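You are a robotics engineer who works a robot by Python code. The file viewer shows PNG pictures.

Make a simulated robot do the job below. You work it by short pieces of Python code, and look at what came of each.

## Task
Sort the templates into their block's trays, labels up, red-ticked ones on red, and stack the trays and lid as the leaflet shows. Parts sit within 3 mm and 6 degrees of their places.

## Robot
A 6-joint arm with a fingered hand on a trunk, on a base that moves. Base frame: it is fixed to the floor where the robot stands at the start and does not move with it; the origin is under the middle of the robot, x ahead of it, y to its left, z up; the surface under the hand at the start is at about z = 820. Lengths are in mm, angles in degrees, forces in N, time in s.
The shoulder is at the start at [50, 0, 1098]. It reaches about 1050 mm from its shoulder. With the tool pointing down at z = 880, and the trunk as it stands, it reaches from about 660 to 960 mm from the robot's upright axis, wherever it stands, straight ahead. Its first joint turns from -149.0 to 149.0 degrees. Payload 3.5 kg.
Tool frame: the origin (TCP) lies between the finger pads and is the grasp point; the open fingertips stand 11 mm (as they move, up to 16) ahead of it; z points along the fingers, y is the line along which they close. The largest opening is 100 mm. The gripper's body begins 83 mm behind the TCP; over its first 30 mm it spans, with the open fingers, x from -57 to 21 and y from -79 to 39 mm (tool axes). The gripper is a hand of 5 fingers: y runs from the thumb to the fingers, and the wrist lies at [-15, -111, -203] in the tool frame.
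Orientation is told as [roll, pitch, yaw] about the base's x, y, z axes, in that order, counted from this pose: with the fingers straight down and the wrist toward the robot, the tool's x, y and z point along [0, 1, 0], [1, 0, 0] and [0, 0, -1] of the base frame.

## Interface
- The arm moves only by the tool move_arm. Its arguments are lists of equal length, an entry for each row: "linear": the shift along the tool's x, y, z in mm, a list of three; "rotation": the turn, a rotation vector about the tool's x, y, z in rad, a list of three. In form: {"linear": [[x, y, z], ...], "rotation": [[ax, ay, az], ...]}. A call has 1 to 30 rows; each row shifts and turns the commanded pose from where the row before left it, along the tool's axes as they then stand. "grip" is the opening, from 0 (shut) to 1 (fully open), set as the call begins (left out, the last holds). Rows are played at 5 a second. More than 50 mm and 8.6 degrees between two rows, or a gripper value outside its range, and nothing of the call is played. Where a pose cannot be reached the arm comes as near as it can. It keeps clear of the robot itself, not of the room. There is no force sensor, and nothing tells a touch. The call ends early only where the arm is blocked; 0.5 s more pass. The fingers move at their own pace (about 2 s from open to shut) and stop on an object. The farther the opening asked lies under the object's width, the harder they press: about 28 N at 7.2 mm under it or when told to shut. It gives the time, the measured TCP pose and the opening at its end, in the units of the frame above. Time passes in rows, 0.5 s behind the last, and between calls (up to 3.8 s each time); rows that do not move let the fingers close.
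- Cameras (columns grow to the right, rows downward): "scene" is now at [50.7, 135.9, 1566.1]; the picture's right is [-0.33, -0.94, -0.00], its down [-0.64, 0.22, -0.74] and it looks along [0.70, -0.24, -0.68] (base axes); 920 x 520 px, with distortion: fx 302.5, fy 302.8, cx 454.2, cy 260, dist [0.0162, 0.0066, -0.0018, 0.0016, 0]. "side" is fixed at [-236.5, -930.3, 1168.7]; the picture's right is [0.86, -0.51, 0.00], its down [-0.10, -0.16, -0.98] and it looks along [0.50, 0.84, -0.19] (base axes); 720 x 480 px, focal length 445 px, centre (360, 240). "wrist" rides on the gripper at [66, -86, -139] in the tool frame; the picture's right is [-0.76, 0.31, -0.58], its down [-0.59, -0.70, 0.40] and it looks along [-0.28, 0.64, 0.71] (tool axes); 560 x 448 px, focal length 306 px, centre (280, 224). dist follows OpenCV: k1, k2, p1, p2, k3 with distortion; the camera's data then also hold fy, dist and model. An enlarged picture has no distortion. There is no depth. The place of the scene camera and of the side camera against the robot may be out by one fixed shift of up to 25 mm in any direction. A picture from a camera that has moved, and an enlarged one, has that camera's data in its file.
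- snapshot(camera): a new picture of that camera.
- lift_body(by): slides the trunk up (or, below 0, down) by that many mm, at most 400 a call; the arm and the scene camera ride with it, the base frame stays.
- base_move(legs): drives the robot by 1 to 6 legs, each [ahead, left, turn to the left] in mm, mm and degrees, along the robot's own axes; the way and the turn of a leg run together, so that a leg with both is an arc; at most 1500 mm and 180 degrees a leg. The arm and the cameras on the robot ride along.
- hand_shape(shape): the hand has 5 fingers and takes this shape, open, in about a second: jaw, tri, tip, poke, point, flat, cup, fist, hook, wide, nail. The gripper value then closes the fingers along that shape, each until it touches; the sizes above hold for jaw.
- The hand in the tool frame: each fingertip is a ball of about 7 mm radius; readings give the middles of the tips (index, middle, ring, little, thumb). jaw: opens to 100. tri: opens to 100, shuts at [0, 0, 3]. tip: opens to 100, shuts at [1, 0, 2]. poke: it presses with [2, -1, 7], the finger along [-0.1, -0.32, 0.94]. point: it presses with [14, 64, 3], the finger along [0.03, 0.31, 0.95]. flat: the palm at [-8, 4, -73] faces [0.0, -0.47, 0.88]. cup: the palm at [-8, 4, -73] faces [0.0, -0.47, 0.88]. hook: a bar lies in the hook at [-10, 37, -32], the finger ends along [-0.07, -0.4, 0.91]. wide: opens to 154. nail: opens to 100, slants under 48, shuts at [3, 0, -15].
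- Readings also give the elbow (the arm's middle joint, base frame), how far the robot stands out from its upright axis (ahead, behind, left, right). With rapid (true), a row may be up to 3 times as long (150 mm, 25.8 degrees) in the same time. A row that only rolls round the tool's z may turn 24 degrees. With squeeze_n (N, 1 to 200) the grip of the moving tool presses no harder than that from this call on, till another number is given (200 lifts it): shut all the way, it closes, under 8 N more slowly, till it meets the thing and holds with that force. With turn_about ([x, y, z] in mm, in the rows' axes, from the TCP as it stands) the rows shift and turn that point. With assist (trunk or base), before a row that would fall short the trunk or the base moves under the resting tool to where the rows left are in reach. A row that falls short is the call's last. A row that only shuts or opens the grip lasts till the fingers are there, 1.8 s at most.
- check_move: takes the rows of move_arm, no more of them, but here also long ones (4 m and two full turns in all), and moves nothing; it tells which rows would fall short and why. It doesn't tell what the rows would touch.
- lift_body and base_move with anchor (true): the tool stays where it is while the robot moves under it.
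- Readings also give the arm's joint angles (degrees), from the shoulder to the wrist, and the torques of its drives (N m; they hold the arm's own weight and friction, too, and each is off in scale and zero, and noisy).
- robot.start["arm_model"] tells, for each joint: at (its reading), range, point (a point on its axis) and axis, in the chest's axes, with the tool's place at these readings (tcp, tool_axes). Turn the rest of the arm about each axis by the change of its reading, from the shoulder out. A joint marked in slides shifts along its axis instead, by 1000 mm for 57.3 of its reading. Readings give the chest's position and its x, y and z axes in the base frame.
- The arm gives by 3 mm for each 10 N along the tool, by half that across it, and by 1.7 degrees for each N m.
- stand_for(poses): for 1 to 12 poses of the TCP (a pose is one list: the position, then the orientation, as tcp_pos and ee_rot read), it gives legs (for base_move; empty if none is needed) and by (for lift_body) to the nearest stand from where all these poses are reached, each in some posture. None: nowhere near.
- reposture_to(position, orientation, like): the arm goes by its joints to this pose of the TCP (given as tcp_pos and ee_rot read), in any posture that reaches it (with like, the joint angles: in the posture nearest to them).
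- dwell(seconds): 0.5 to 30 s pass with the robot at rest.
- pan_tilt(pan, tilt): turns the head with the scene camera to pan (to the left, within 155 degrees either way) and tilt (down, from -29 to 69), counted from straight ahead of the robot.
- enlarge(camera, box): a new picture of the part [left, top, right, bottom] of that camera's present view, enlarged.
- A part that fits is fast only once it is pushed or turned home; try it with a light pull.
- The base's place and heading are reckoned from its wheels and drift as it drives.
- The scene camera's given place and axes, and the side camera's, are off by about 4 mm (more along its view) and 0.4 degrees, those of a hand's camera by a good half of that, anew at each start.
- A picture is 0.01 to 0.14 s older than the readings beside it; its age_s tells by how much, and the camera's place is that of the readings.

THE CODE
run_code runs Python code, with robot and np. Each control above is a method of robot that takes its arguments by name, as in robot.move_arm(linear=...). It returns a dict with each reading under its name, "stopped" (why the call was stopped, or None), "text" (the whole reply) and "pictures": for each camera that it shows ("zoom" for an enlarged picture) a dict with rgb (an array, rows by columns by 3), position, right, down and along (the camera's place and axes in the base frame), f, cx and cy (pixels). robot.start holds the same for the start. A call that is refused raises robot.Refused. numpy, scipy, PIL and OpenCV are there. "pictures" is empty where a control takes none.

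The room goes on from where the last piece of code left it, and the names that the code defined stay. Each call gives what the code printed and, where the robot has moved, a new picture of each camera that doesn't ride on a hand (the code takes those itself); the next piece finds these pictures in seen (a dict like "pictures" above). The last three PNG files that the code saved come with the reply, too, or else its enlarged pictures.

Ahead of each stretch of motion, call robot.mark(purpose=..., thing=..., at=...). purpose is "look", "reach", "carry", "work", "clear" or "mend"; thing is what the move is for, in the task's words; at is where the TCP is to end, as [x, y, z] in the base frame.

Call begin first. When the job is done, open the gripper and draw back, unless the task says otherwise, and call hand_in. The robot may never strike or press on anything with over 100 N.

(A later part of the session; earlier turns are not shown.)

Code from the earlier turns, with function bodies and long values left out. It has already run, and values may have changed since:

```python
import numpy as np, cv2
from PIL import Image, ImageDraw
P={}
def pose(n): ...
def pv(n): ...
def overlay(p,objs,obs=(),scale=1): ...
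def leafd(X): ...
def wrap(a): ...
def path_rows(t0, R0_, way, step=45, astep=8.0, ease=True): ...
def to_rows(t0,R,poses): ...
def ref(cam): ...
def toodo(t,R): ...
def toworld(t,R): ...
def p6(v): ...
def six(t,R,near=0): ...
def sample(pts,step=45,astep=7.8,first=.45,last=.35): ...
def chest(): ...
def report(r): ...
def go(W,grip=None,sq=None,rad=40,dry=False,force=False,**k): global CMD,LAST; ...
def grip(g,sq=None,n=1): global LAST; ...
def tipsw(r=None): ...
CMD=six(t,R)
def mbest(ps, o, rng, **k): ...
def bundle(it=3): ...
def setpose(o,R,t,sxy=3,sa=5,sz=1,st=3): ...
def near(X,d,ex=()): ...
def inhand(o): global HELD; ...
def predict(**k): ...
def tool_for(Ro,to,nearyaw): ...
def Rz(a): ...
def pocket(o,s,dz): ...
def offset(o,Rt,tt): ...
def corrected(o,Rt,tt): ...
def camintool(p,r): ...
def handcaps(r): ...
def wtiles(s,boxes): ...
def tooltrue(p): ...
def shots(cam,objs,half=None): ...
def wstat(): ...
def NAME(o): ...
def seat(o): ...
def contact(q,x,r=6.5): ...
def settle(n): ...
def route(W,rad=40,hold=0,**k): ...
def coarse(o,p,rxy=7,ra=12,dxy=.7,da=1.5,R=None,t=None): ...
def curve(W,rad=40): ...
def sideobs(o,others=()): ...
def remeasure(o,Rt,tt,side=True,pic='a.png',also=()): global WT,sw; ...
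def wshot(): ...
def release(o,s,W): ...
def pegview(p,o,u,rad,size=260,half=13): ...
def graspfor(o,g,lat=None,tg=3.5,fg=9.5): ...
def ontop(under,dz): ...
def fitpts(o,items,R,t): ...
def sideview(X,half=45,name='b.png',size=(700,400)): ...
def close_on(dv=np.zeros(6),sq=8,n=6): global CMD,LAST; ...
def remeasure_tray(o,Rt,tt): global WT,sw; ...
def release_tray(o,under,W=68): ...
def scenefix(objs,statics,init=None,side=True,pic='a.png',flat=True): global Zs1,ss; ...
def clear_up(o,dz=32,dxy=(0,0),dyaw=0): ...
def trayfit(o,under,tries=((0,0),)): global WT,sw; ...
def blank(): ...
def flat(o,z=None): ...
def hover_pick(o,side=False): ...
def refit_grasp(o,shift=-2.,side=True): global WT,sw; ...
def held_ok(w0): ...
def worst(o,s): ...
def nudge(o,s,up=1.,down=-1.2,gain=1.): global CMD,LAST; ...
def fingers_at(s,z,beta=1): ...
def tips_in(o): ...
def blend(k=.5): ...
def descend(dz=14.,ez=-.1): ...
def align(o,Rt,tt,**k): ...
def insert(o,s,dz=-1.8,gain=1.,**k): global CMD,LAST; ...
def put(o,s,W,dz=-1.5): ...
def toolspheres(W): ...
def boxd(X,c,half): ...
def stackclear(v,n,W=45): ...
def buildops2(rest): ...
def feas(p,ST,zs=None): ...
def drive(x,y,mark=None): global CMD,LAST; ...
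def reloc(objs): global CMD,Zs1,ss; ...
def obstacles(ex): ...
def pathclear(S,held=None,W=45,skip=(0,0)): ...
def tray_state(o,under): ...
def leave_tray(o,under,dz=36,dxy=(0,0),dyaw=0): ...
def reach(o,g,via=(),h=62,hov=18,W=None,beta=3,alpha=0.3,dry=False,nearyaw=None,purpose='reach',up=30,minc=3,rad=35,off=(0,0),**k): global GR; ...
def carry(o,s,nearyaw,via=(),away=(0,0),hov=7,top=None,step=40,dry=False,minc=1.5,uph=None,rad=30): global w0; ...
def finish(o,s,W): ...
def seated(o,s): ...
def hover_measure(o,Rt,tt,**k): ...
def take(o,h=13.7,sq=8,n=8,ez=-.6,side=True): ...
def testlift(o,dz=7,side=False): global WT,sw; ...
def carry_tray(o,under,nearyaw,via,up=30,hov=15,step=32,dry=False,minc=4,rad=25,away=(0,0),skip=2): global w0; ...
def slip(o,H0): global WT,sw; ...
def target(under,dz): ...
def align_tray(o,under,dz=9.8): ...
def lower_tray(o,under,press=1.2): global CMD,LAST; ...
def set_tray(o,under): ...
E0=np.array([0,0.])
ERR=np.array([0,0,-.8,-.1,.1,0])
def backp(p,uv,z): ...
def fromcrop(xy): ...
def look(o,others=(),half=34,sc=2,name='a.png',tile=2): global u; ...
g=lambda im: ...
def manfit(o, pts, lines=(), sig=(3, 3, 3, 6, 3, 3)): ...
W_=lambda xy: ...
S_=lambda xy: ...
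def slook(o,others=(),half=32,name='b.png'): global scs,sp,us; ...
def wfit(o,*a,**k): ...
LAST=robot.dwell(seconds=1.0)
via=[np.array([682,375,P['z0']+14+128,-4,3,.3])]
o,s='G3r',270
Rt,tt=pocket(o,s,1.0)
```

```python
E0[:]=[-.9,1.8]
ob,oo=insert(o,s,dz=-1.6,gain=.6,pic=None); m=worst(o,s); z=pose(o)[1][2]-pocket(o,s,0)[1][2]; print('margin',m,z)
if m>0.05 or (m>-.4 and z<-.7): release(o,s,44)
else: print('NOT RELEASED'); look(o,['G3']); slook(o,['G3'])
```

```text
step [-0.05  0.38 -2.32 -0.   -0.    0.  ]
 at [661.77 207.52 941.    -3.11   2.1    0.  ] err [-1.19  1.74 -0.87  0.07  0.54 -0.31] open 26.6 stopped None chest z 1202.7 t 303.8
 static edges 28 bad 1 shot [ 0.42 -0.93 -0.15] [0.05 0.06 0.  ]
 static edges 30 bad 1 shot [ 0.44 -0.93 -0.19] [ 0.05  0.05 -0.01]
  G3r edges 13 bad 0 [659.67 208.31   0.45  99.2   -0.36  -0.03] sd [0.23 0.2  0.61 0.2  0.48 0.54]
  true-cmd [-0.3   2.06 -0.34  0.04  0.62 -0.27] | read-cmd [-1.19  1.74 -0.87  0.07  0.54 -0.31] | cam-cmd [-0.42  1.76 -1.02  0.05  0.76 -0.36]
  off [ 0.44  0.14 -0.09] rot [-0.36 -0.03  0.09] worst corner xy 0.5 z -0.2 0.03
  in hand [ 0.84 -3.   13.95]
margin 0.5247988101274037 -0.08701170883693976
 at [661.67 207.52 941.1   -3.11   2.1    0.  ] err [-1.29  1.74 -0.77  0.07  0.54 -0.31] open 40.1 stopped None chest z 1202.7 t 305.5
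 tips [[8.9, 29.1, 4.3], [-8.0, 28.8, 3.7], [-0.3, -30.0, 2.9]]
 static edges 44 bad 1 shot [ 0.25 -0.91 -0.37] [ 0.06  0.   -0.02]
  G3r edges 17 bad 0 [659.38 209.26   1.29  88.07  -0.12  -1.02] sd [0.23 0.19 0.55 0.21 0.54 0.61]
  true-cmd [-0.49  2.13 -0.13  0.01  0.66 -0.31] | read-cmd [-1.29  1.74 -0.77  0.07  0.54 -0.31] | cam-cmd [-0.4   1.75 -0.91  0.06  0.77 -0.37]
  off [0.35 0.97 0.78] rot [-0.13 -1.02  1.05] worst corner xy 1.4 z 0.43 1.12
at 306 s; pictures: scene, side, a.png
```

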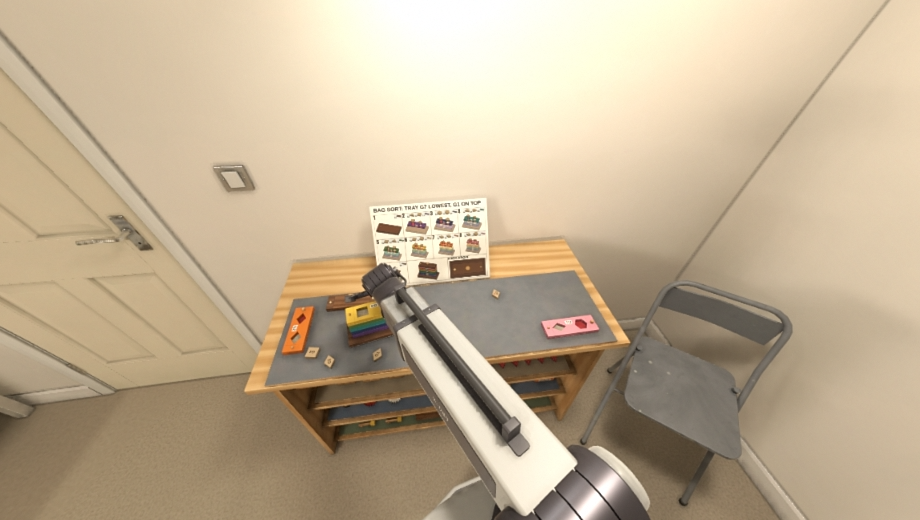

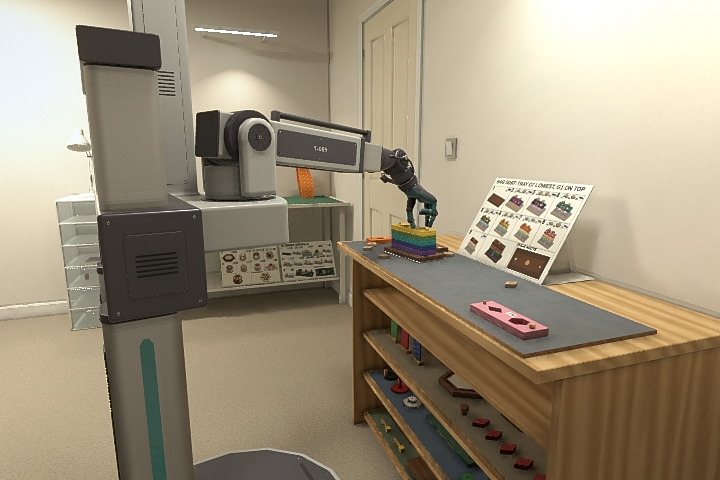

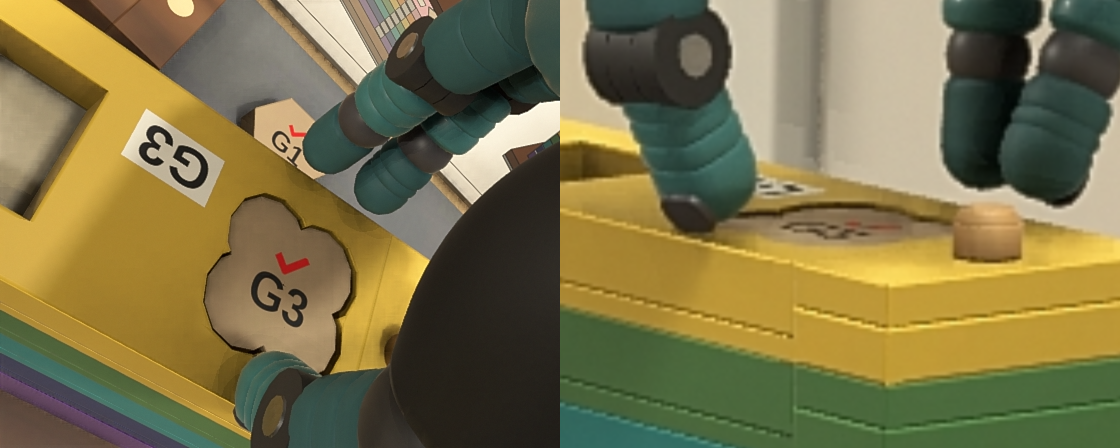

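```python
seated('G3r',270)
def graspclear(o,g,h=13.7,**k):
    c,yaw,W=graspfor(o,g,**k); v=np.r_[c,P['z0']+h,yaw,3,.3]; O=obstacles([o]); TS=toolspheres(W); t,R=p6(v); X=t+TS[:,:3]@R.T
    r=sorted([(round(float((boxd((X-cc)@Ro,0,half)-TS[:,3]).min()),1),n,int((boxd((X-cc)@Ro,0,half)-TS[:,3]).argmin())) for n,Ro,cc,half in O])[:3]
    print(o,g,'yaw %.0f W %.1f'%(yaw,W),r,'leaflet %.0f'%(leafd(X)-TS[:,3]).min()); return r
for g in (180,270,90): graspclear('G3w',g)
graspclear('G3w',180,fg=7)
```

```text
G3w 180 yaw -23 W 45.5 [(21.2, 'G2', 1), (34.6, 'G2w', 40), (46.2, 'G2peg', 1)] leaflet 261
G3w 270 yaw 67 W 45.5 [(-7.3, 'G2', 13), (6.4, 'G2peg', 17), (8.6, 'G2w', 41)] leaflet 279
G3w 90 yaw -113 W 45.5 [(-6.9, 'G2', 41), (0.1, 'G2w', 13), (8.8, 'G2peg', 43)] leaflet 279
G3w 180 yaw -23 W 43.0 [(20.7, 'G2', 1), (34.6, 'G2w', 40), (45.2, 'G2peg', 1)] leaflet 262
at 306 s; pictures: none, as the robot has not moved
```

```python
ERR[:3]=[-2.0,1.4,-.5]; E0[:]=[-1.8,1.4]
via=[np.array([645,385,P['z0']+13+122,-15,3,.3])]
S=reach('G3w',180,up=25,h=60,via=via,dry=True); print(np.round(S,0)[:,:4].tolist())
r=reach('G3w',180,up=25,h=60,via=via); ob=hover_pick('G3w',side=False)
```

```text
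grasp [632.27 452.33] -22.817393608532825 opening 45.5
9 rows r 544..674 j6 -69..-52 j7 24..74 leaflet 177
  least clearance 11.1 to G3w at row 8 [27, 26, 21, 34, 55, 53, 25, 11]
[[663.0, 209.0, 961.0, -3.0], [659.0, 247.0, 966.0, -6.0], [654.0, 291.0, 965.0, -9.0], [650.0, 335.0, 964.0, -12.0], [645.0, 378.0, 959.0, -15.0], [640.0, 414.0, 936.0, -18.0], [635.0, 444.0, 904.0, -22.0], [634.0, 451.0, 874.0, -23.0], [634.0, 451.0, 859.0, -23.0]]
grasp [632.27 452.33] -22.817393608532825 opening 45.5
9 rows r 544..674 j6 -69..-52 j7 24..74 leaflet 177
  least clearance 11.1 to G3w at row 8 [27, 26, 21, 34, 55, 53, 25, 11]
9 rows r 544..674 j6 -69..-52 j7 24..74 leaflet 177
 at [632.68 452.18 857.6  -22.81   3.5   -0.2 ] err [-1.6   1.25 -1.26 -0.09  0.6  -0.5 ] open 41.1 stopped None chest z 1201.6 t 307.8
 static edges 36 bad 0 shot [-0.61 -1.05  0.1 ] [-0.01 -0.07 -0.08]
  G3w edges 6 bad 0 [628.91 453.85 157.26   0.     0.     0.  ] sd [0.07 0.06 0.15 0.   0.   0.  ]
  true-cmd [-1.29  2.29 -0.49 -0.1   0.55 -0.57] | read-cmd [-1.6   1.25 -1.26 -0.09  0.6  -0.5 ] | cam-cmd [-3.    2.08  0.2   0.02  0.51 -0.5 ]
at 308 s; pictures: scene, side, a.png
```

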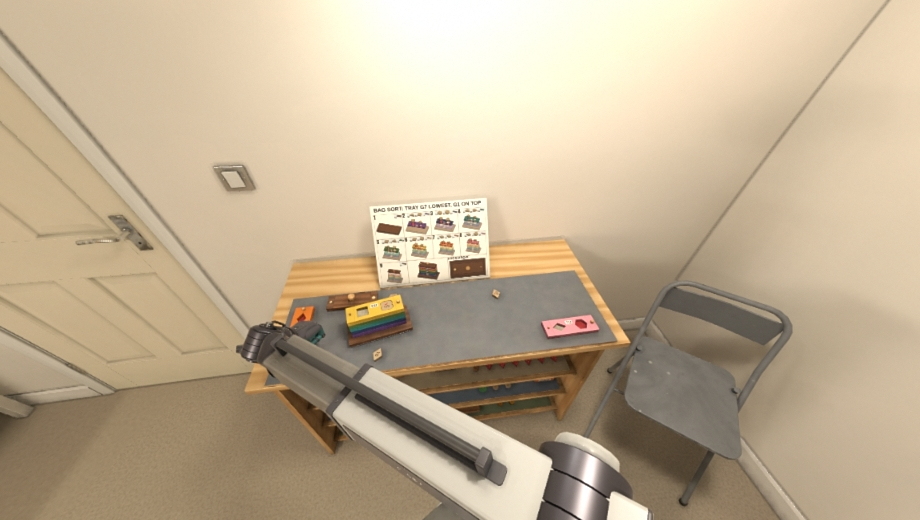

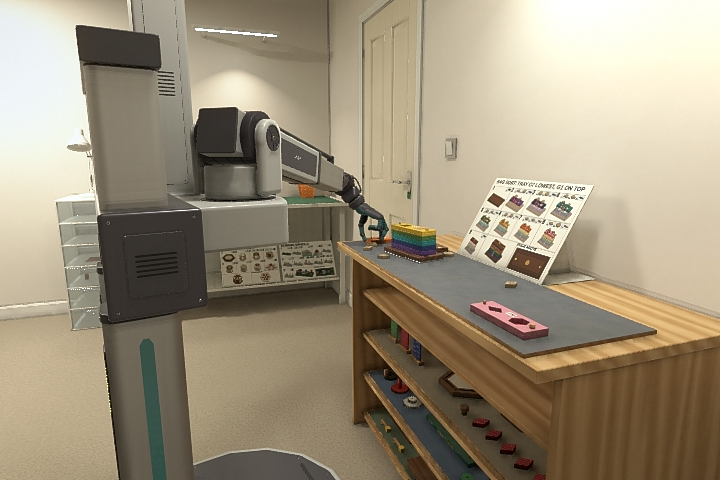

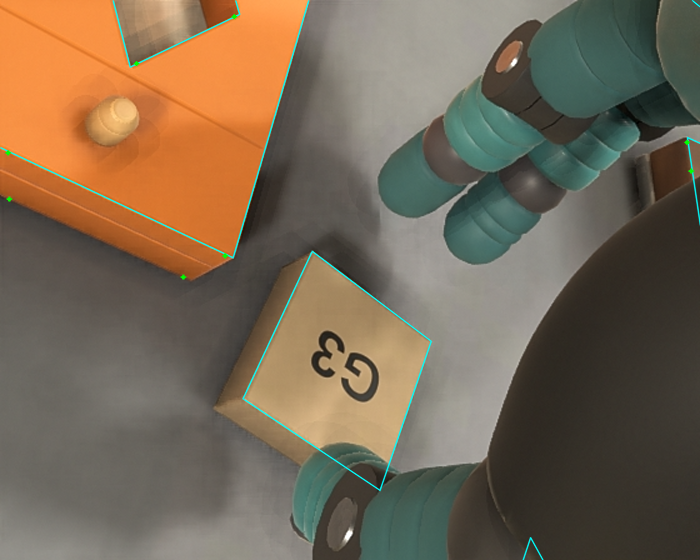

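```python
print(np.array(LAST['fingertips'])[[0,1,4]], tips_in('G3w').round(1)); print(P['sq']); blank()
```

```text
[[  8.9  29.1   4.3]
 [ -7.   30.    3.9]
 [ -0.5 -31.2   3.3]] [[-33.1  -9.6  25.3]
 [-34.    6.3  26.7]
 [ 27.2  -0.3  26.6]]
32.080657787911136
at 308 s; pictures: a.png
```

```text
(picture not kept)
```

```python
E0[:]=[-1.4,1.8]
ob,oo=take('G3w',13.9,8,8,ez=-0.2,side=False)
```

```text
step [ -0.63  -0.43 -16.4    0.08  -0.45   0.57]
3 rows r 674..676 j6 -66..-65 j7 74..74 leaflet 253
 at [633.28 452.28 841.2  -22.71   2.8    0.2 ] err [-0.37  1.78 -1.26 -0.07  0.35 -0.67] open 41.1 stopped None chest z 1201.6 t 308.8
 static edges 39 bad 0 shot [-0.33 -0.65 -0.06] [ 0.1  -0.06  0.04]
  true-cmd [ 0.    2.07 -1.07 -0.14  0.54 -0.65] | read-cmd [-0.37  1.78 -1.26 -0.07  0.35 -0.67] | cam-cmd [-0.1   1.84 -1.17 -0.09  0.53 -0.72]
  to grasp [1.37 0.12] height 13.03
 at [632.68 451.08 841.6  -22.71   2.8    0.2 ] err [-0.97  0.58 -1.99 -0.07  0.35 -0.67] open 24.6 stopped None chest z 1201.6 t 311.1
 tips [[9.1, 14.3, 4.7], [-9.2, 14.8, 4.3], [-0.7, -27.7, 3.2]]
 static edges 32 bad 0 shot [-0.8  -1.64 -0.24] [ 0.08 -0.08  0.01]
  coarse 4.55 3.0 [ 0.7 -2.1  0. ]
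 static edges 33 bad 0 shot [-0.79 -1.63 -0.24] [ 0.08 -0.08  0.  ]
  G3w edges 6 bad 0 [628.25 452.85 159.87   0.16  -1.5   -0.34] sd [0.13 0.23 0.18 0.26 0.28 0.32]
  true-cmd [ 0.01  1.72 -1.37 -0.16  0.53 -0.64] | read-cmd [-0.97  0.58 -1.99 -0.07  0.35 -0.67] | cam-cmd [-1.2   0.88 -1.51 -0.1   0.55 -0.64]
  in hand [-0.79 -5.17 13.79]
  tips in part [[-20.1, -9.2, 8.4], [-19.8, 9.0, 9.3], [22.3, -1.4, 11.0]]
at 311 s; pictures: scene, side, a.png
```

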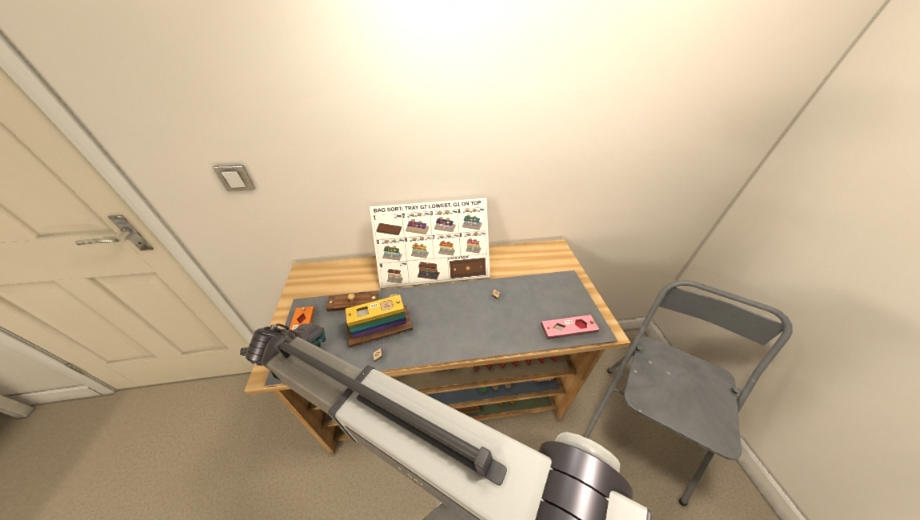

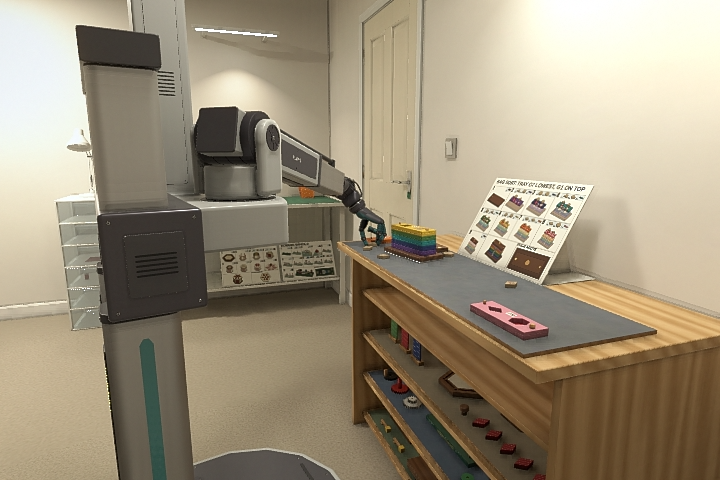

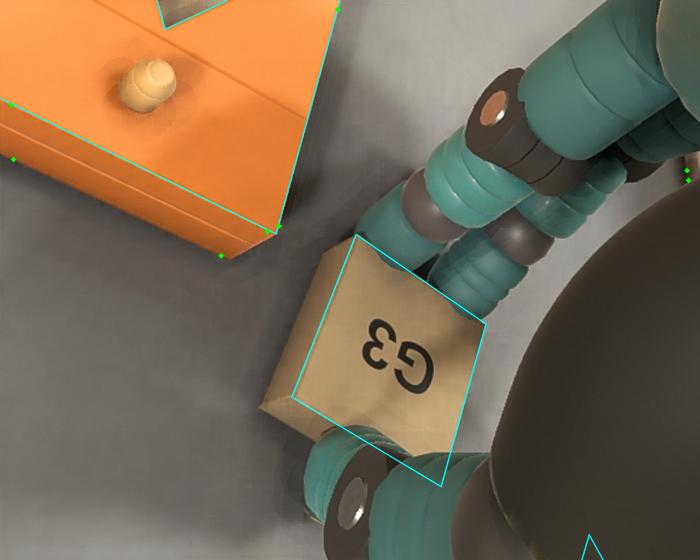

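```python
ERR[:3]=[-1.0,2.0,-1.0]
via=[np.array([648,385,P['z0']+14+126,-14,3,.3])]
ob,oo=carry('G3w',90,0,uph=P['z0']+14+60,via=via)
```

```text
9 rows r 572..672 j6 -68..-54 j7 31..73 leaflet 184
  least clearance 8.0 to G3 at row 8 [38, 57, 55, 36, 19, 19, 20, 7]
  end [665.21 281.37 949.3   -2.31   1.63   1.13]
9 rows r 572..672 j6 -68..-54 j7 31..73 leaflet 184
 at [663.75 280.73 950.6   -2.41   2.1    1.  ] err [-1.45 -0.64  1.3  -0.1   0.47 -0.13] open 6.1 stopped None chest z 1200.5 t 313.8
Traceback (most recent call last):
  File "code178", line 3, in <module>
    ob,oo=carry('G3w',90,0,uph=P['z0']+14+60,via=via)
          ~~~~~^^^^^^^^^^^^^^^^^^^^^^^^^^^^^^^^^^^^^^
  File "code96", line 9, in carry
    go(Wp,rad=rad,step=step,hold=2); held_ok(w0); return hover_measure(o,Rt,tt)
                                     ~~~~~~~^^^^
  File "code74", line 5, in held_ok
    def held_ok(w0): assert abs(LAST['opening']-w0)<5,('grip changed',w0,LAST['opening'])
                            ^^^^^^^^^^^^^^^^^^^^^^^^^
AssertionError: ('grip changed', 24.6, 6.1)
at 314 s; pictures: scene, side
```

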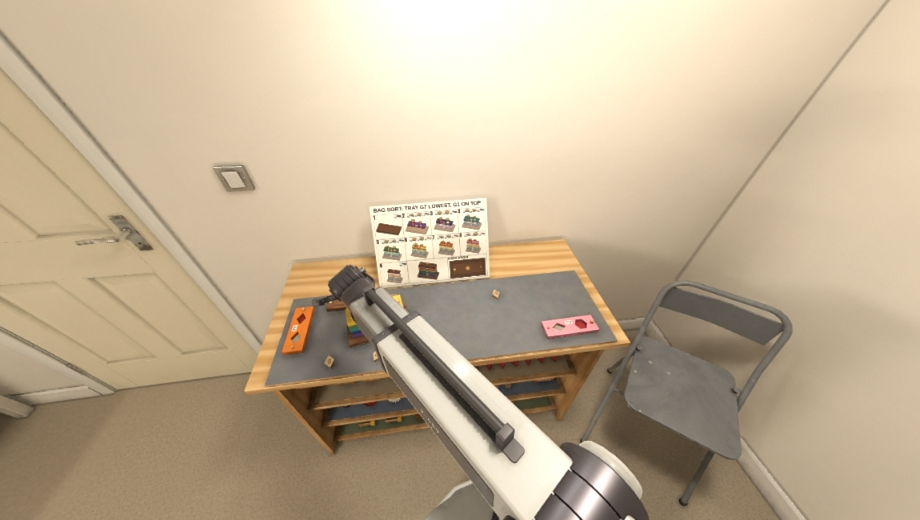

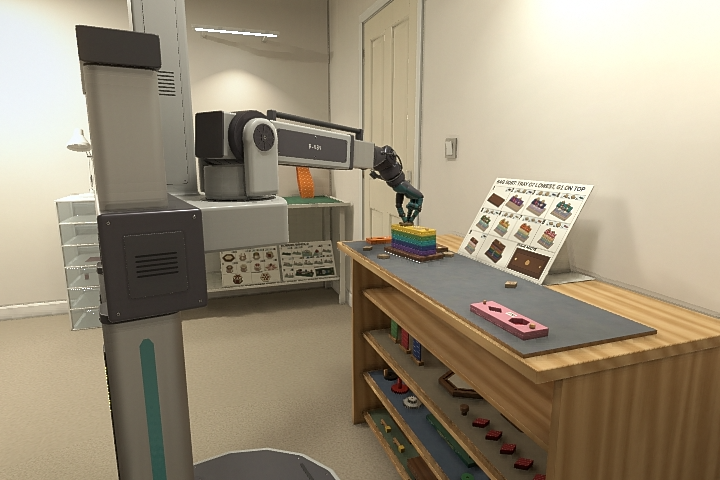

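```python
predict(); sw,WT=wshot(); wfit(None,statics=near(CMD,260,['G3w']),tiles=WT,pic=None,rngs=(3,1.5))
Image.fromarray(np.hstack([overlay(WT[0],[],[],1),overlay(WT[2],[],[],1)])).save('a.png')
sideview(CMD[:3]-[0,0,8],50,'b.png'); print(LAST['fingertips'])
```

```text
static edges 30 bad 3 shot [ 0.48 -1.29  0.65] [ 0.14  0.13 -0.05]
[[9.6, 3.0, 1.0], [-9.0, 7.7, 3.4], [-24.0, -16.9, -41.4], [-34.1, -15.4, -50.4], [0.0, -14.6, 2.0]]
at 314 s; pictures: a.png, b.png
```

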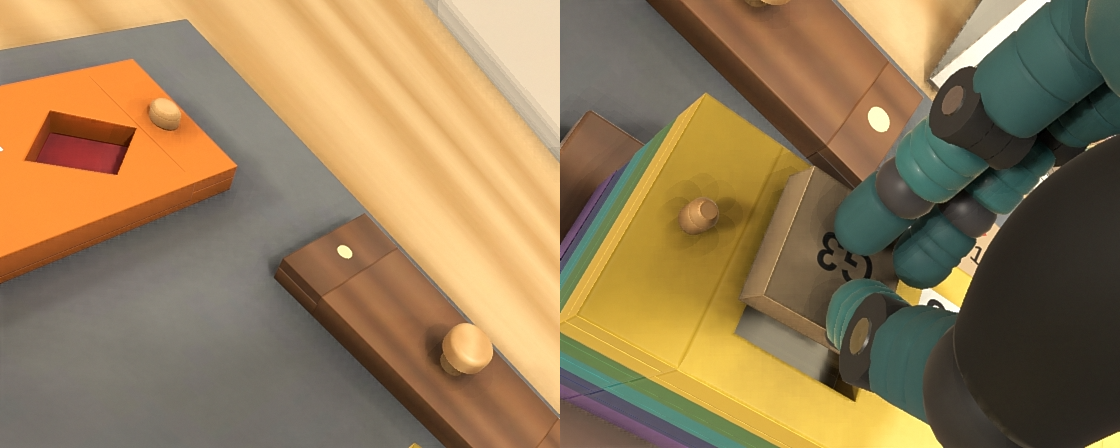

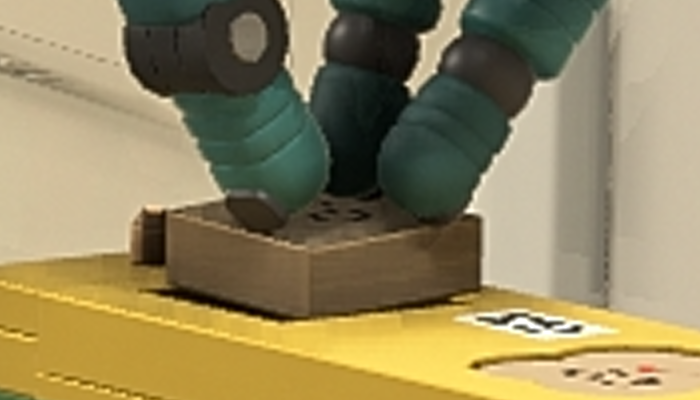

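```python
HELD=None; o='G3w'
zt=P['z0']+pv('G3')[3]+16+11
a1=backp(WT[2],(816-560,167),zt); a2=backp(WT[2],(763-560,297),zt); print(a1,a2,np.linalg.norm(a1-a2))
e=(a1-a2)[:2]; e/=np.linalg.norm(e); n=np.array([e[1],-e[0]]); cen=(a1+a2)[:2]/2+n*16.04; ang=np.degrees(np.arctan2(e[1],e[0]))+180; print(cen,ang)
setpose(o,Rz(ang),np.r_[cen,zt-11],2,4,1.5,4); f=sideobs(o)
ob,oo=wfit(o,tiles=WT,rngs=(2,1.2,.8),extra_obs=f,pic=None); wstat(); offset(o,*pocket(o,90,0)); look(o,['G3']); slook(o,['G3']); print(tips_in(o).round(1))
```

```text
[681.02 301.54 938.58] [647.32 300.76 938.58] 33.70838433615421
[664.54 285.12] 181.32237586614784
 static edges 34 bad 2 shot [ 0.27 -1.06  0.66] [ 0.07  0.08 -0.03]
  G3w edges 5 bad 1 [ 665.21  286.57 -176.61   99.52    3.7    -2.97] sd [0.11 0.1  0.21 0.08 0.24 0.24]
  true-cmd [-0.28  0.04  0.43 -0.17  0.45  0.  ] | read-cmd [-1.45 -0.64  1.3  -0.1   0.47 -0.13] | cam-cmd [-1.11  0.19 -0.2  -0.18  0.53 -0.05]
  off [6.49 4.18 0.23] rot [ 3.62 -3.07  3.15] worst corner xy 8.94 z -1.64 2.1
[[-4.5 -5.3 19.9]
 [-7.1 13.8 19.1]
 [14.   2.4 21.1]]
at 314 s; pictures: a.png, b.png
```

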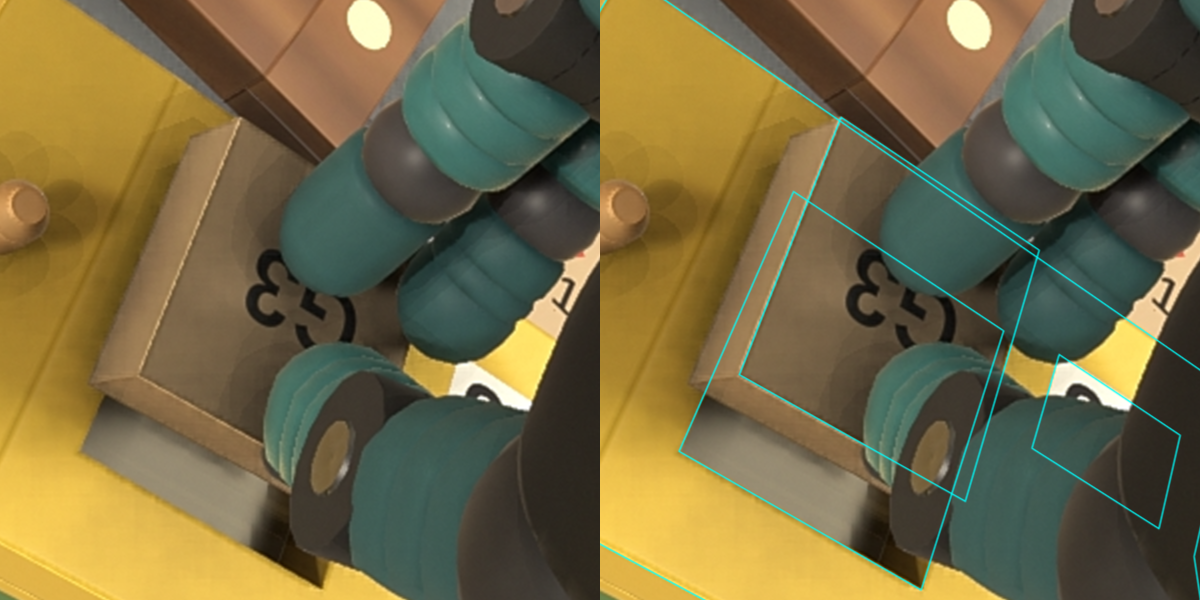

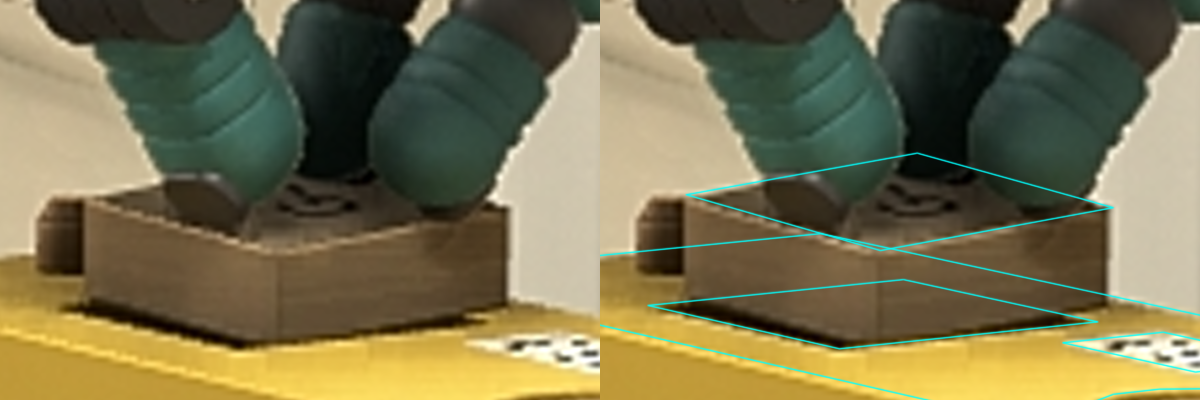

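```python
o='G3w'; x,y,a=pv(o)[:3]; ztop=pv('G3')[3]+16
setpose(o,Rz(a),np.r_[x,y,P['z0']+ztop],2,4,1,3)
c,yaw,W=graspfor(o,180,tg=4.5,fg=8.5); GR=(o,180,dict(tg=4.5,fg=8.5),3,.3); print(c,yaw,W)
robot.mark(purpose='mend',thing=NAME(o),at=toodo(np.r_[c,P['z0']+ztop+13.5],np.eye(3))[0].round(1).tolist())
go([CMD+[0,0,7,0,0,0]],step=8,hold=0)
e=np.array([-.6,.8]); v=np.r_[c-e,CMD[2],yaw,2.6,.5]
go([v],grip=W,hold=5); print(np.array(LAST['fingertips'])[[0,1,4]])
f=sideobs(o); ob,oo=wfit(o,rngs=(2.5,1.2,.8),extra_obs=f,pic=None); wstat(); offset(o,*pocket(o,90,0)); look(o,['G3']); slook(o,['G3']); print(tips_in(o).round(1))
```

```text
[667.85 286.72] 3.391557541158903 45.50000000000239
3 rows r 572..572 j6 -55..-54 j7 31..31 leaflet 185
 at [664.65 283.13 957.    -2.41   2.1    1.  ] err [-0.56  1.76  0.7  -0.1   0.47 -0.13] open 0.0 stopped None chest z 1200.4 t 314.9
2 rows r 572..572 j6 -54..-53 j7 24..27 leaflet 188
 at [667.55 286.13 956.6    3.29   3.     0.2 ] err [-0.91  0.21  0.3  -0.1   0.4  -0.3 ] open 45.4 stopped None chest z 1200.4 t 316.4
[[  8.9  29.8   3.6]
 [ -8.2  30.5   4.2]
 [ -0.3 -31.3   3.3]]
 static edges 40 bad 1 shot [-0.12 -1.12  0.96] [0.08 0.01 0.01]
  G3w edges 6 bad 1 [ 665.53  286.54 -176.42   98.86    0.33   -0.53] sd [0.08 0.07 0.17 0.07 0.21 0.17]
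  true-cmd [-0.09  1.03 -0.3  -0.16  0.49 -0.2 ] | read-cmd [-0.91  0.21  0.3  -0.1   0.4  -0.3 ] | cam-cmd [-1.53  1.   -0.09 -0.15  0.53 -0.24]
  off [ 6.81  4.15 -0.43] rot [ 0.31 -0.54  3.33] worst corner xy 9.25 z -0.66 -0.19
[[-32.9  -8.9  24.2]
 [-33.5   8.2  24.6]
 [ 28.2  -0.1  25.9]]
at 316 s; pictures: scene, side, a.png, b.png
```

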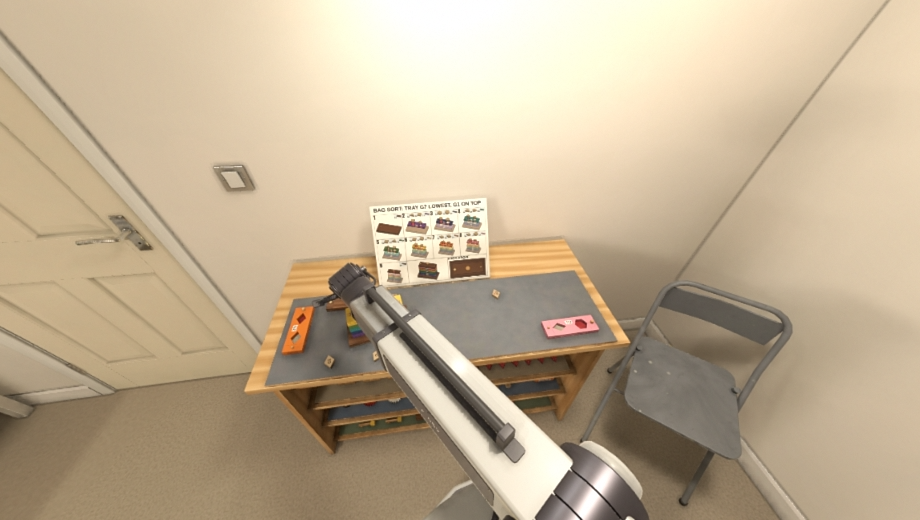

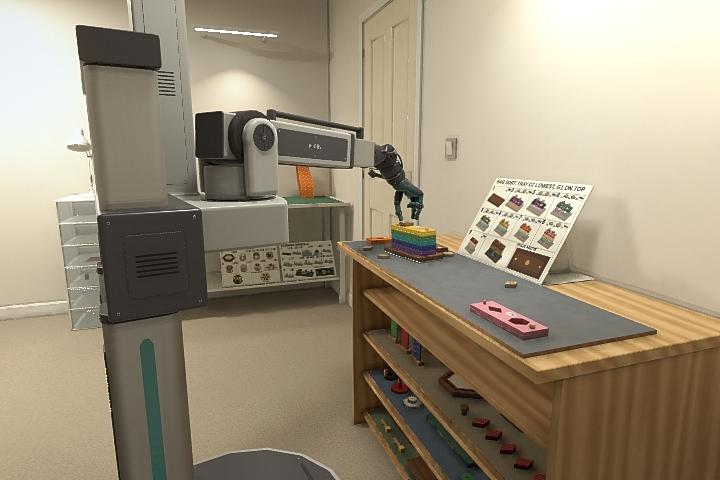

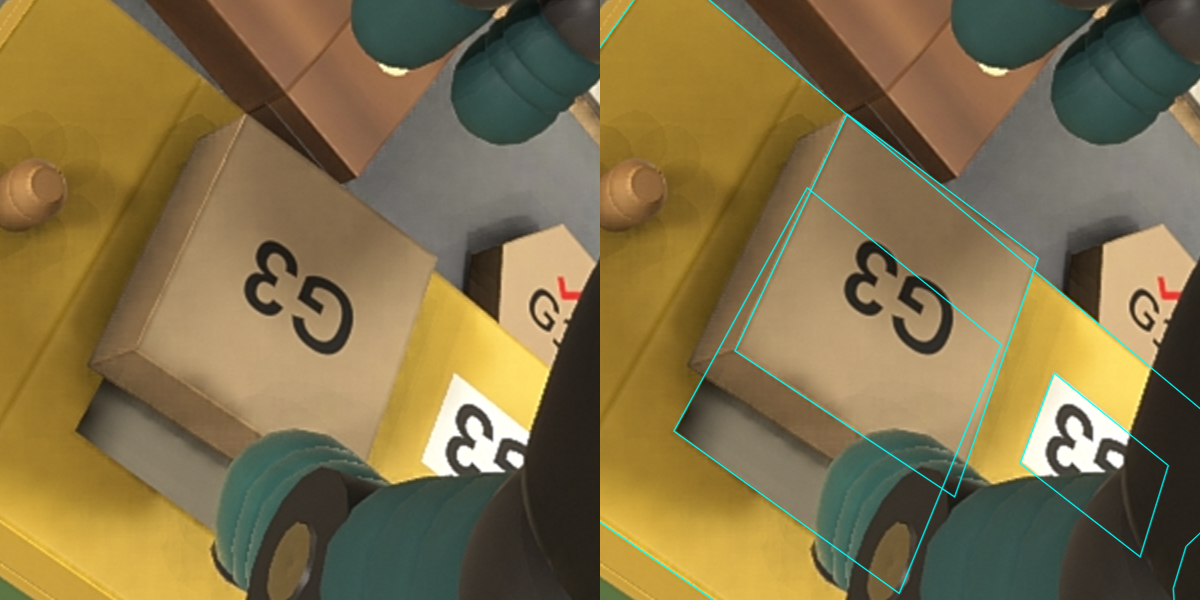

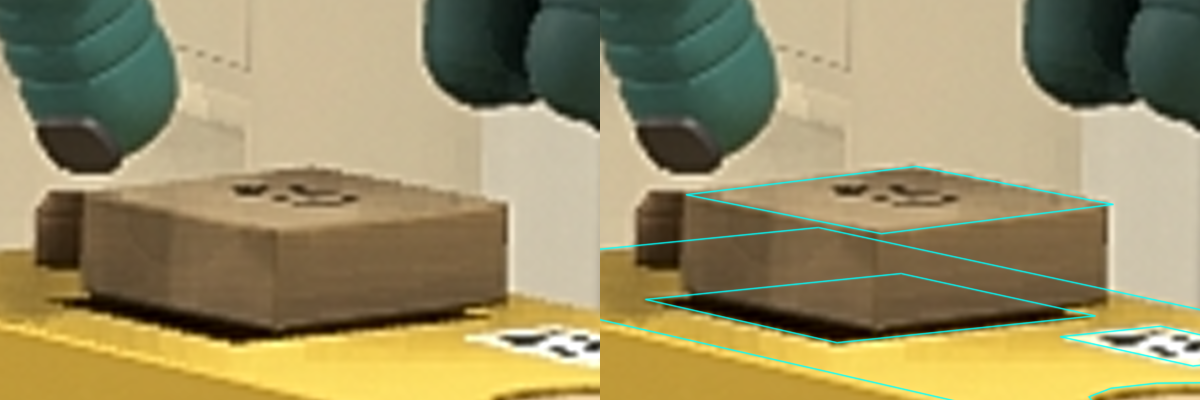

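```python
flat('G3w',98.95); E0[:]=[-.4,1.3]
ob,oo=take('G3w',13.9,8,9,ez=-0.2,side=True); slook('G3w',['G3'])
```

```text
step [  0.02  -0.44 -14.89   0.35  -0.09  -0.  ]
2 rows r 573..573 j6 -52..-51 j7 24..24 leaflet 182
 at [667.25 284.73 941.9    3.79   3.2    0.4 ] err [-1.23 -0.75  0.49  0.06  0.69 -0.1 ] open 45.4 stopped None chest z 1200.4 t 317.3
 static edges 45 bad 2 shot [-1.03 -0.54  0.1 ] [ 0.03 -0.02 -0.06]
  true-cmd [-1.06  0.73 -0.77 -0.03  0.65 -0.17] | read-cmd [-1.23 -0.75  0.49  0.06  0.69 -0.1 ] | cam-cmd [-0.87  0.24 -0.97  0.02  0.66 -0.22]
  to grasp [-0.76 -0.49] height 13.33
 at [667.35 286.03 942.8    3.79   3.2    0.3 ] err [-1.13  0.55  0.66  0.06  0.69 -0.2 ] open 26.4 stopped None chest z 1200.4 t 320.1
 tips [[8.5, 19.0, 4.1], [-9.4, 19.4, 3.8], [-0.2, -23.7, 2.6]]
 static edges 40 bad 3 shot [ 0.1  -0.82  0.16] [ 0.05 -0.   -0.06]
  coarse 3.83 -1.5 [2.1 0.7 0. ]
 static edges 42 bad 2 shot [ 0.13 -0.83  0.17] [ 0.06  0.01 -0.06]
  G3w edges 6 bad 0 [ 666.1   287.09 -176.8    98.9     0.27   -0.41] sd [0.1  0.08 0.17 0.08 0.19 0.2 ]
  true-cmd [-0.71  1.56  0.24 -0.03  0.62 -0.15] | read-cmd [-1.13  0.55  0.66  0.06  0.69 -0.2 ] | cam-cmd [-1.41  1.87 -0.56  0.03  0.61 -0.16]
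  in hand [ 0.97 -1.57 15.1 ]
  tips in part [[-20.6, -8.3, 10.3], [-21.2, 9.5, 11.6], [22.0, 0.6, 12.8]]
at 320 s; pictures: scene, side, a.png, b.png
```

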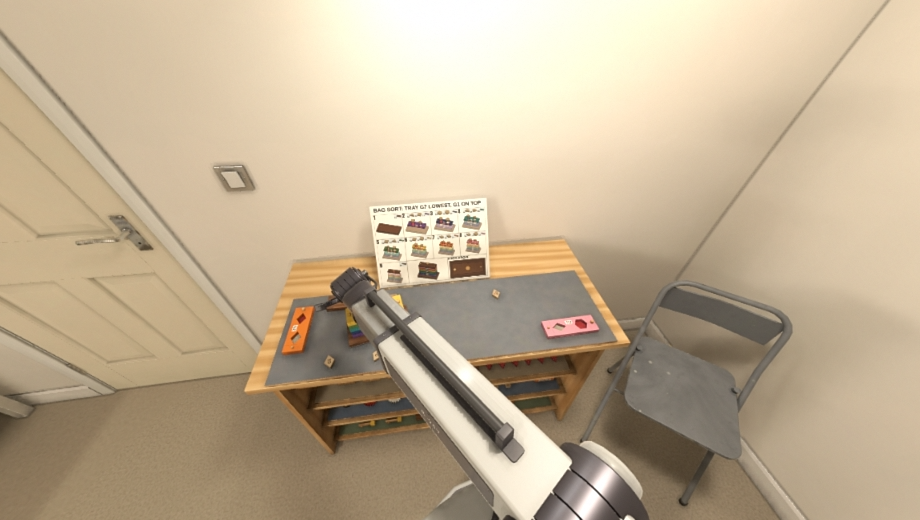

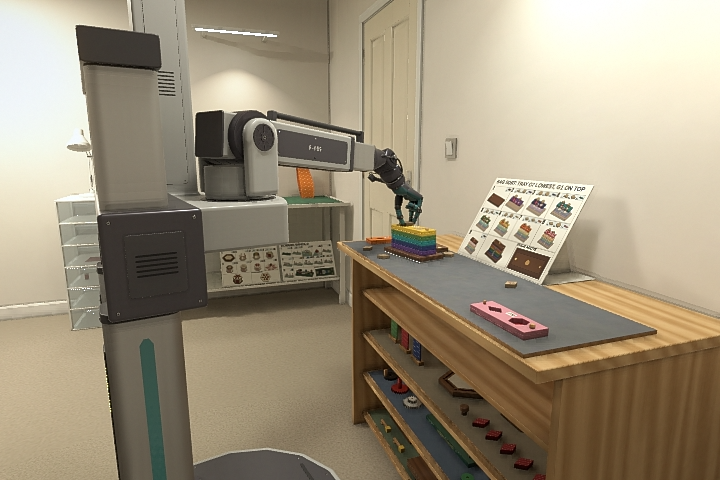

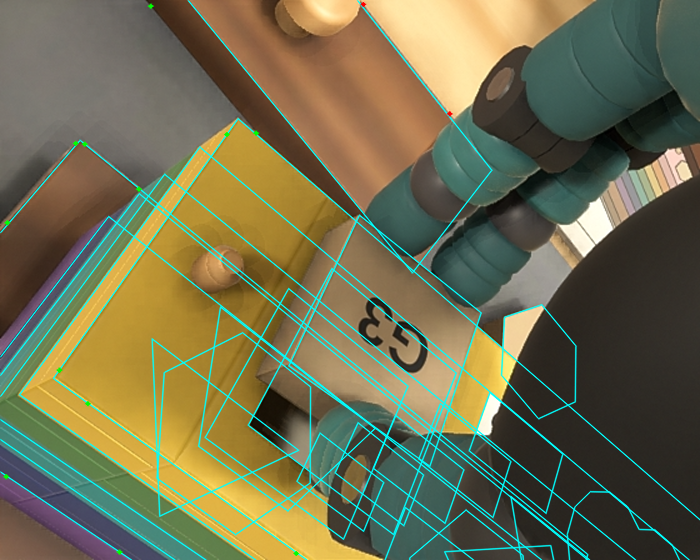

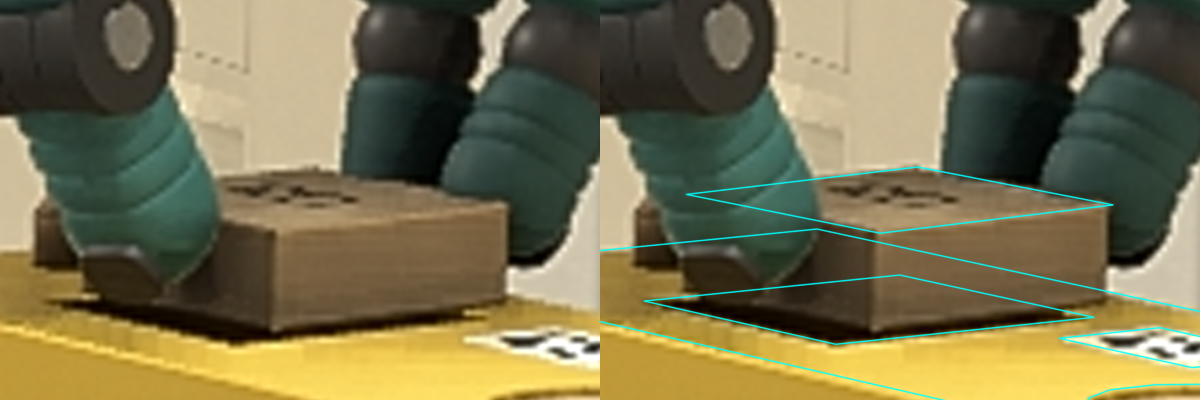

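```python
o,s='G3w',90; E0[:]=[-.9,1.4]
robot.mark(purpose='mend',thing=NAME(o),at=toodo(pocket(o,s,13)[1],np.eye(3))[0].round(1).tolist())
Rt,tt=pocket(o,s,.6); v=corrected(o,Rt,tt)+blend(.7); v[4:]=CMD[4:]; print(v-CMD)
a=CMD+(v-CMD)*.3; a[2]=v[2]+.3
lin,rot=to_rows(*p6(CMD),[p6(a),p6(v),p6(v)]); LAST=robot.move_arm(linear=lin,rotation=rot); CMD=v; report(LAST)
ob,oo=remeasure(o,Rt,tt,pic=None); print('margin',worst(o,s)); look(o,['G3']); slook(o,['G3'])
```

```text
[-7.22 -4.67  0.98 -2.96  0.    0.  ]
 at [658.05 281.42 944.2    0.69   2.7    0.5 ] err [-3.21  0.6   1.08 -0.09  0.19  0.  ] open 26.2 stopped None chest z 1200.4 t 321.0
 static edges 34 bad 4 shot [-0.09 -0.79  0.65] [-0.01 -0.01 -0.02]
 static edges 33 bad 2 shot [-0.09 -0.78  0.67] [-0.02 -0.02 -0.01]
  G3w edges 6 bad 0 [ 657.48  282.11 -178.99   99.35   -0.06   -0.04] sd [0.09 0.07 0.16 0.07 0.19 0.19]
  true-cmd [-2.08  1.5  -0.17 -0.11  0.26 -0.09] | read-cmd [-3.21  0.6   1.08 -0.09  0.19  0.  ] | cam-cmd [-2.96  1.71 -1.02 -0.12  0.34 -0.13]
  off [-1.24 -0.28 -0.54] rot [-0.07 -0.04  0.77] worst corner xy 1.53 z -0.57 -0.51
  in hand [ 0.55 -1.59 15.25]
margin -0.4521026611328125
at 321 s; pictures: scene, side, a.png, b.png
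```

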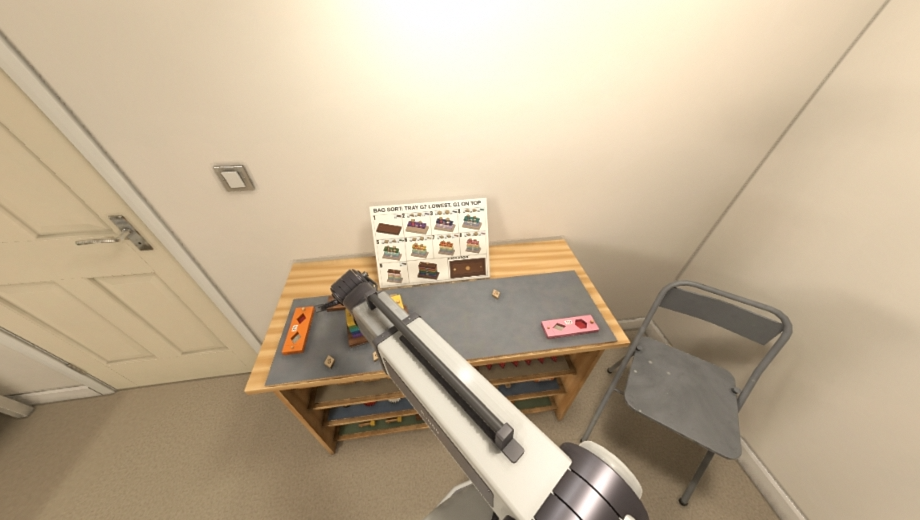

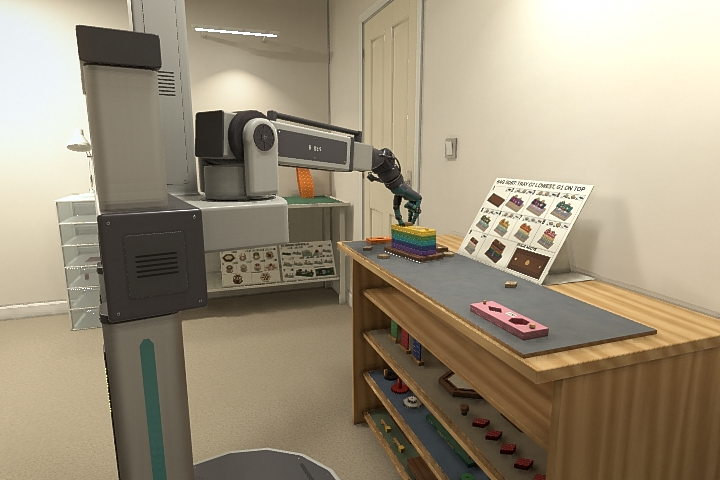

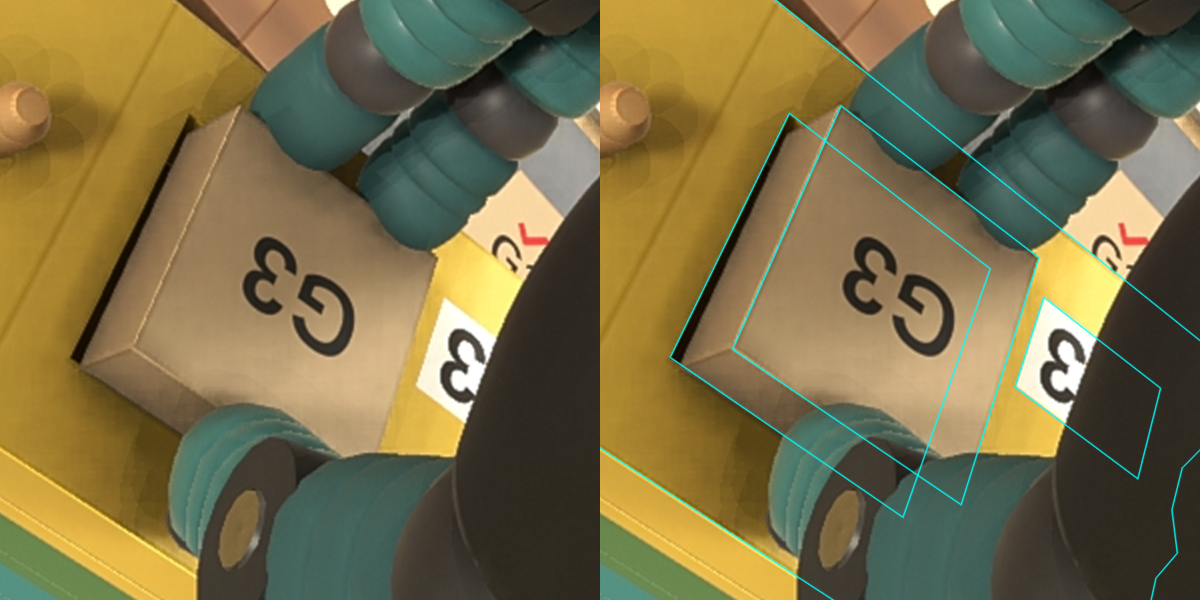

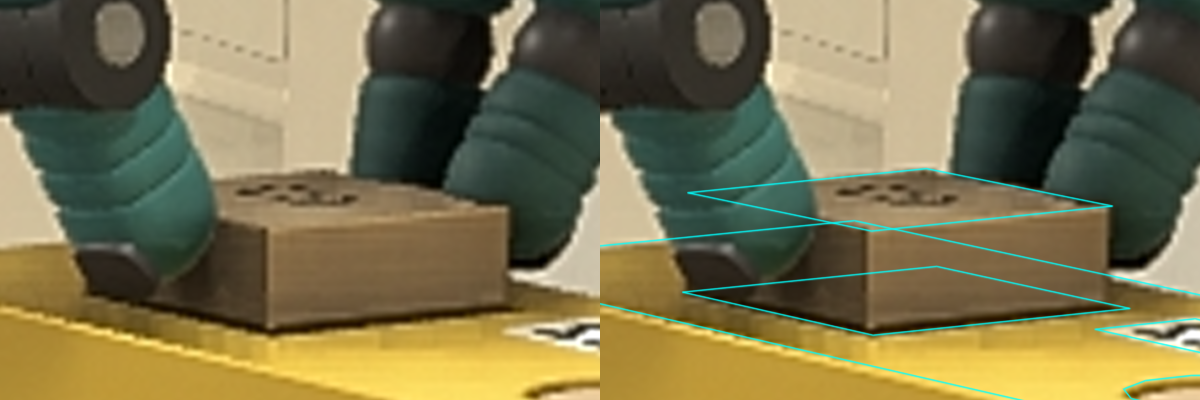

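```python
E0[:]=[-1.3,1.4]
r=put('G3w',90,42,dz=-2.2)
```

```text
step [ 0.97  0.29 -2.26 -0.77  0.    0.  ]
 at [661.75 280.82 941.9   -0.11   2.9    0.4 ] err [-0.47 -0.28  1.04 -0.12  0.39 -0.1 ] open 26.2 stopped None chest z 1200.4 t 321.9
 static edges 32 bad 4 shot [-0.75 -0.4  -0.59] [ 0.04  0.01 -0.04]
 static edges 33 bad 3 shot [-0.7  -0.39 -0.49] [ 0.03  0.02 -0.03]
  G3w edges 4 bad 0 [ 658.4   282.38 -179.83   98.07   -0.22   -0.01] sd [0.09 0.08 0.15 0.08 0.18 0.19]
  true-cmd [-2.08  1.5   0.8  -0.17  0.37 -0.15] | read-cmd [-0.47 -0.28  1.04 -0.12  0.39 -0.1 ] | cam-cmd [-2.98  1.43  0.6  -0.16  0.42 -0.25]
  off [-0.32 -0.01 -1.22] rot [-0.22 -0.02 -0.07] worst corner xy 0.34 z -1.28 -1.15
  in hand [ 0.54 -1.65 15.23]
  margin to the pocket wall 0.66
 at [661.75 280.62 941.8   -0.11   2.9    0.4 ] err [-0.47 -0.48  0.94 -0.12  0.39 -0.1 ] open 39.9 stopped None chest z 1200.4 t 323.6
 tips [[8.0, 29.4, 4.3], [-8.4, 27.4, 3.6], [0.2, -29.7, 2.4]]
 static edges 36 bad 4 shot [-0.24 -0.19 -0.46] [ 0.01  0.1  -0.04]
  G3w edges 4 bad 2 [ 657.87  281.62 -181.18   87.58   -2.35    0.76] sd [0.12 0.12 0.17 0.08 0.23 0.22]
  true-cmd [-2.07  1.01  0.75 -0.13  0.3  -0.12] | read-cmd [-0.47 -0.48  0.94 -0.12  0.39 -0.1 ] | cam-cmd [-2.97  1.18  0.48 -0.15  0.4  -0.24]
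  off [-0.87 -0.45  0.29] rot [-2.35  0.73 -1.41] worst corner xy 1.52 z -0.57 1.15
at 324 s; pictures: scene, side, a.png
```

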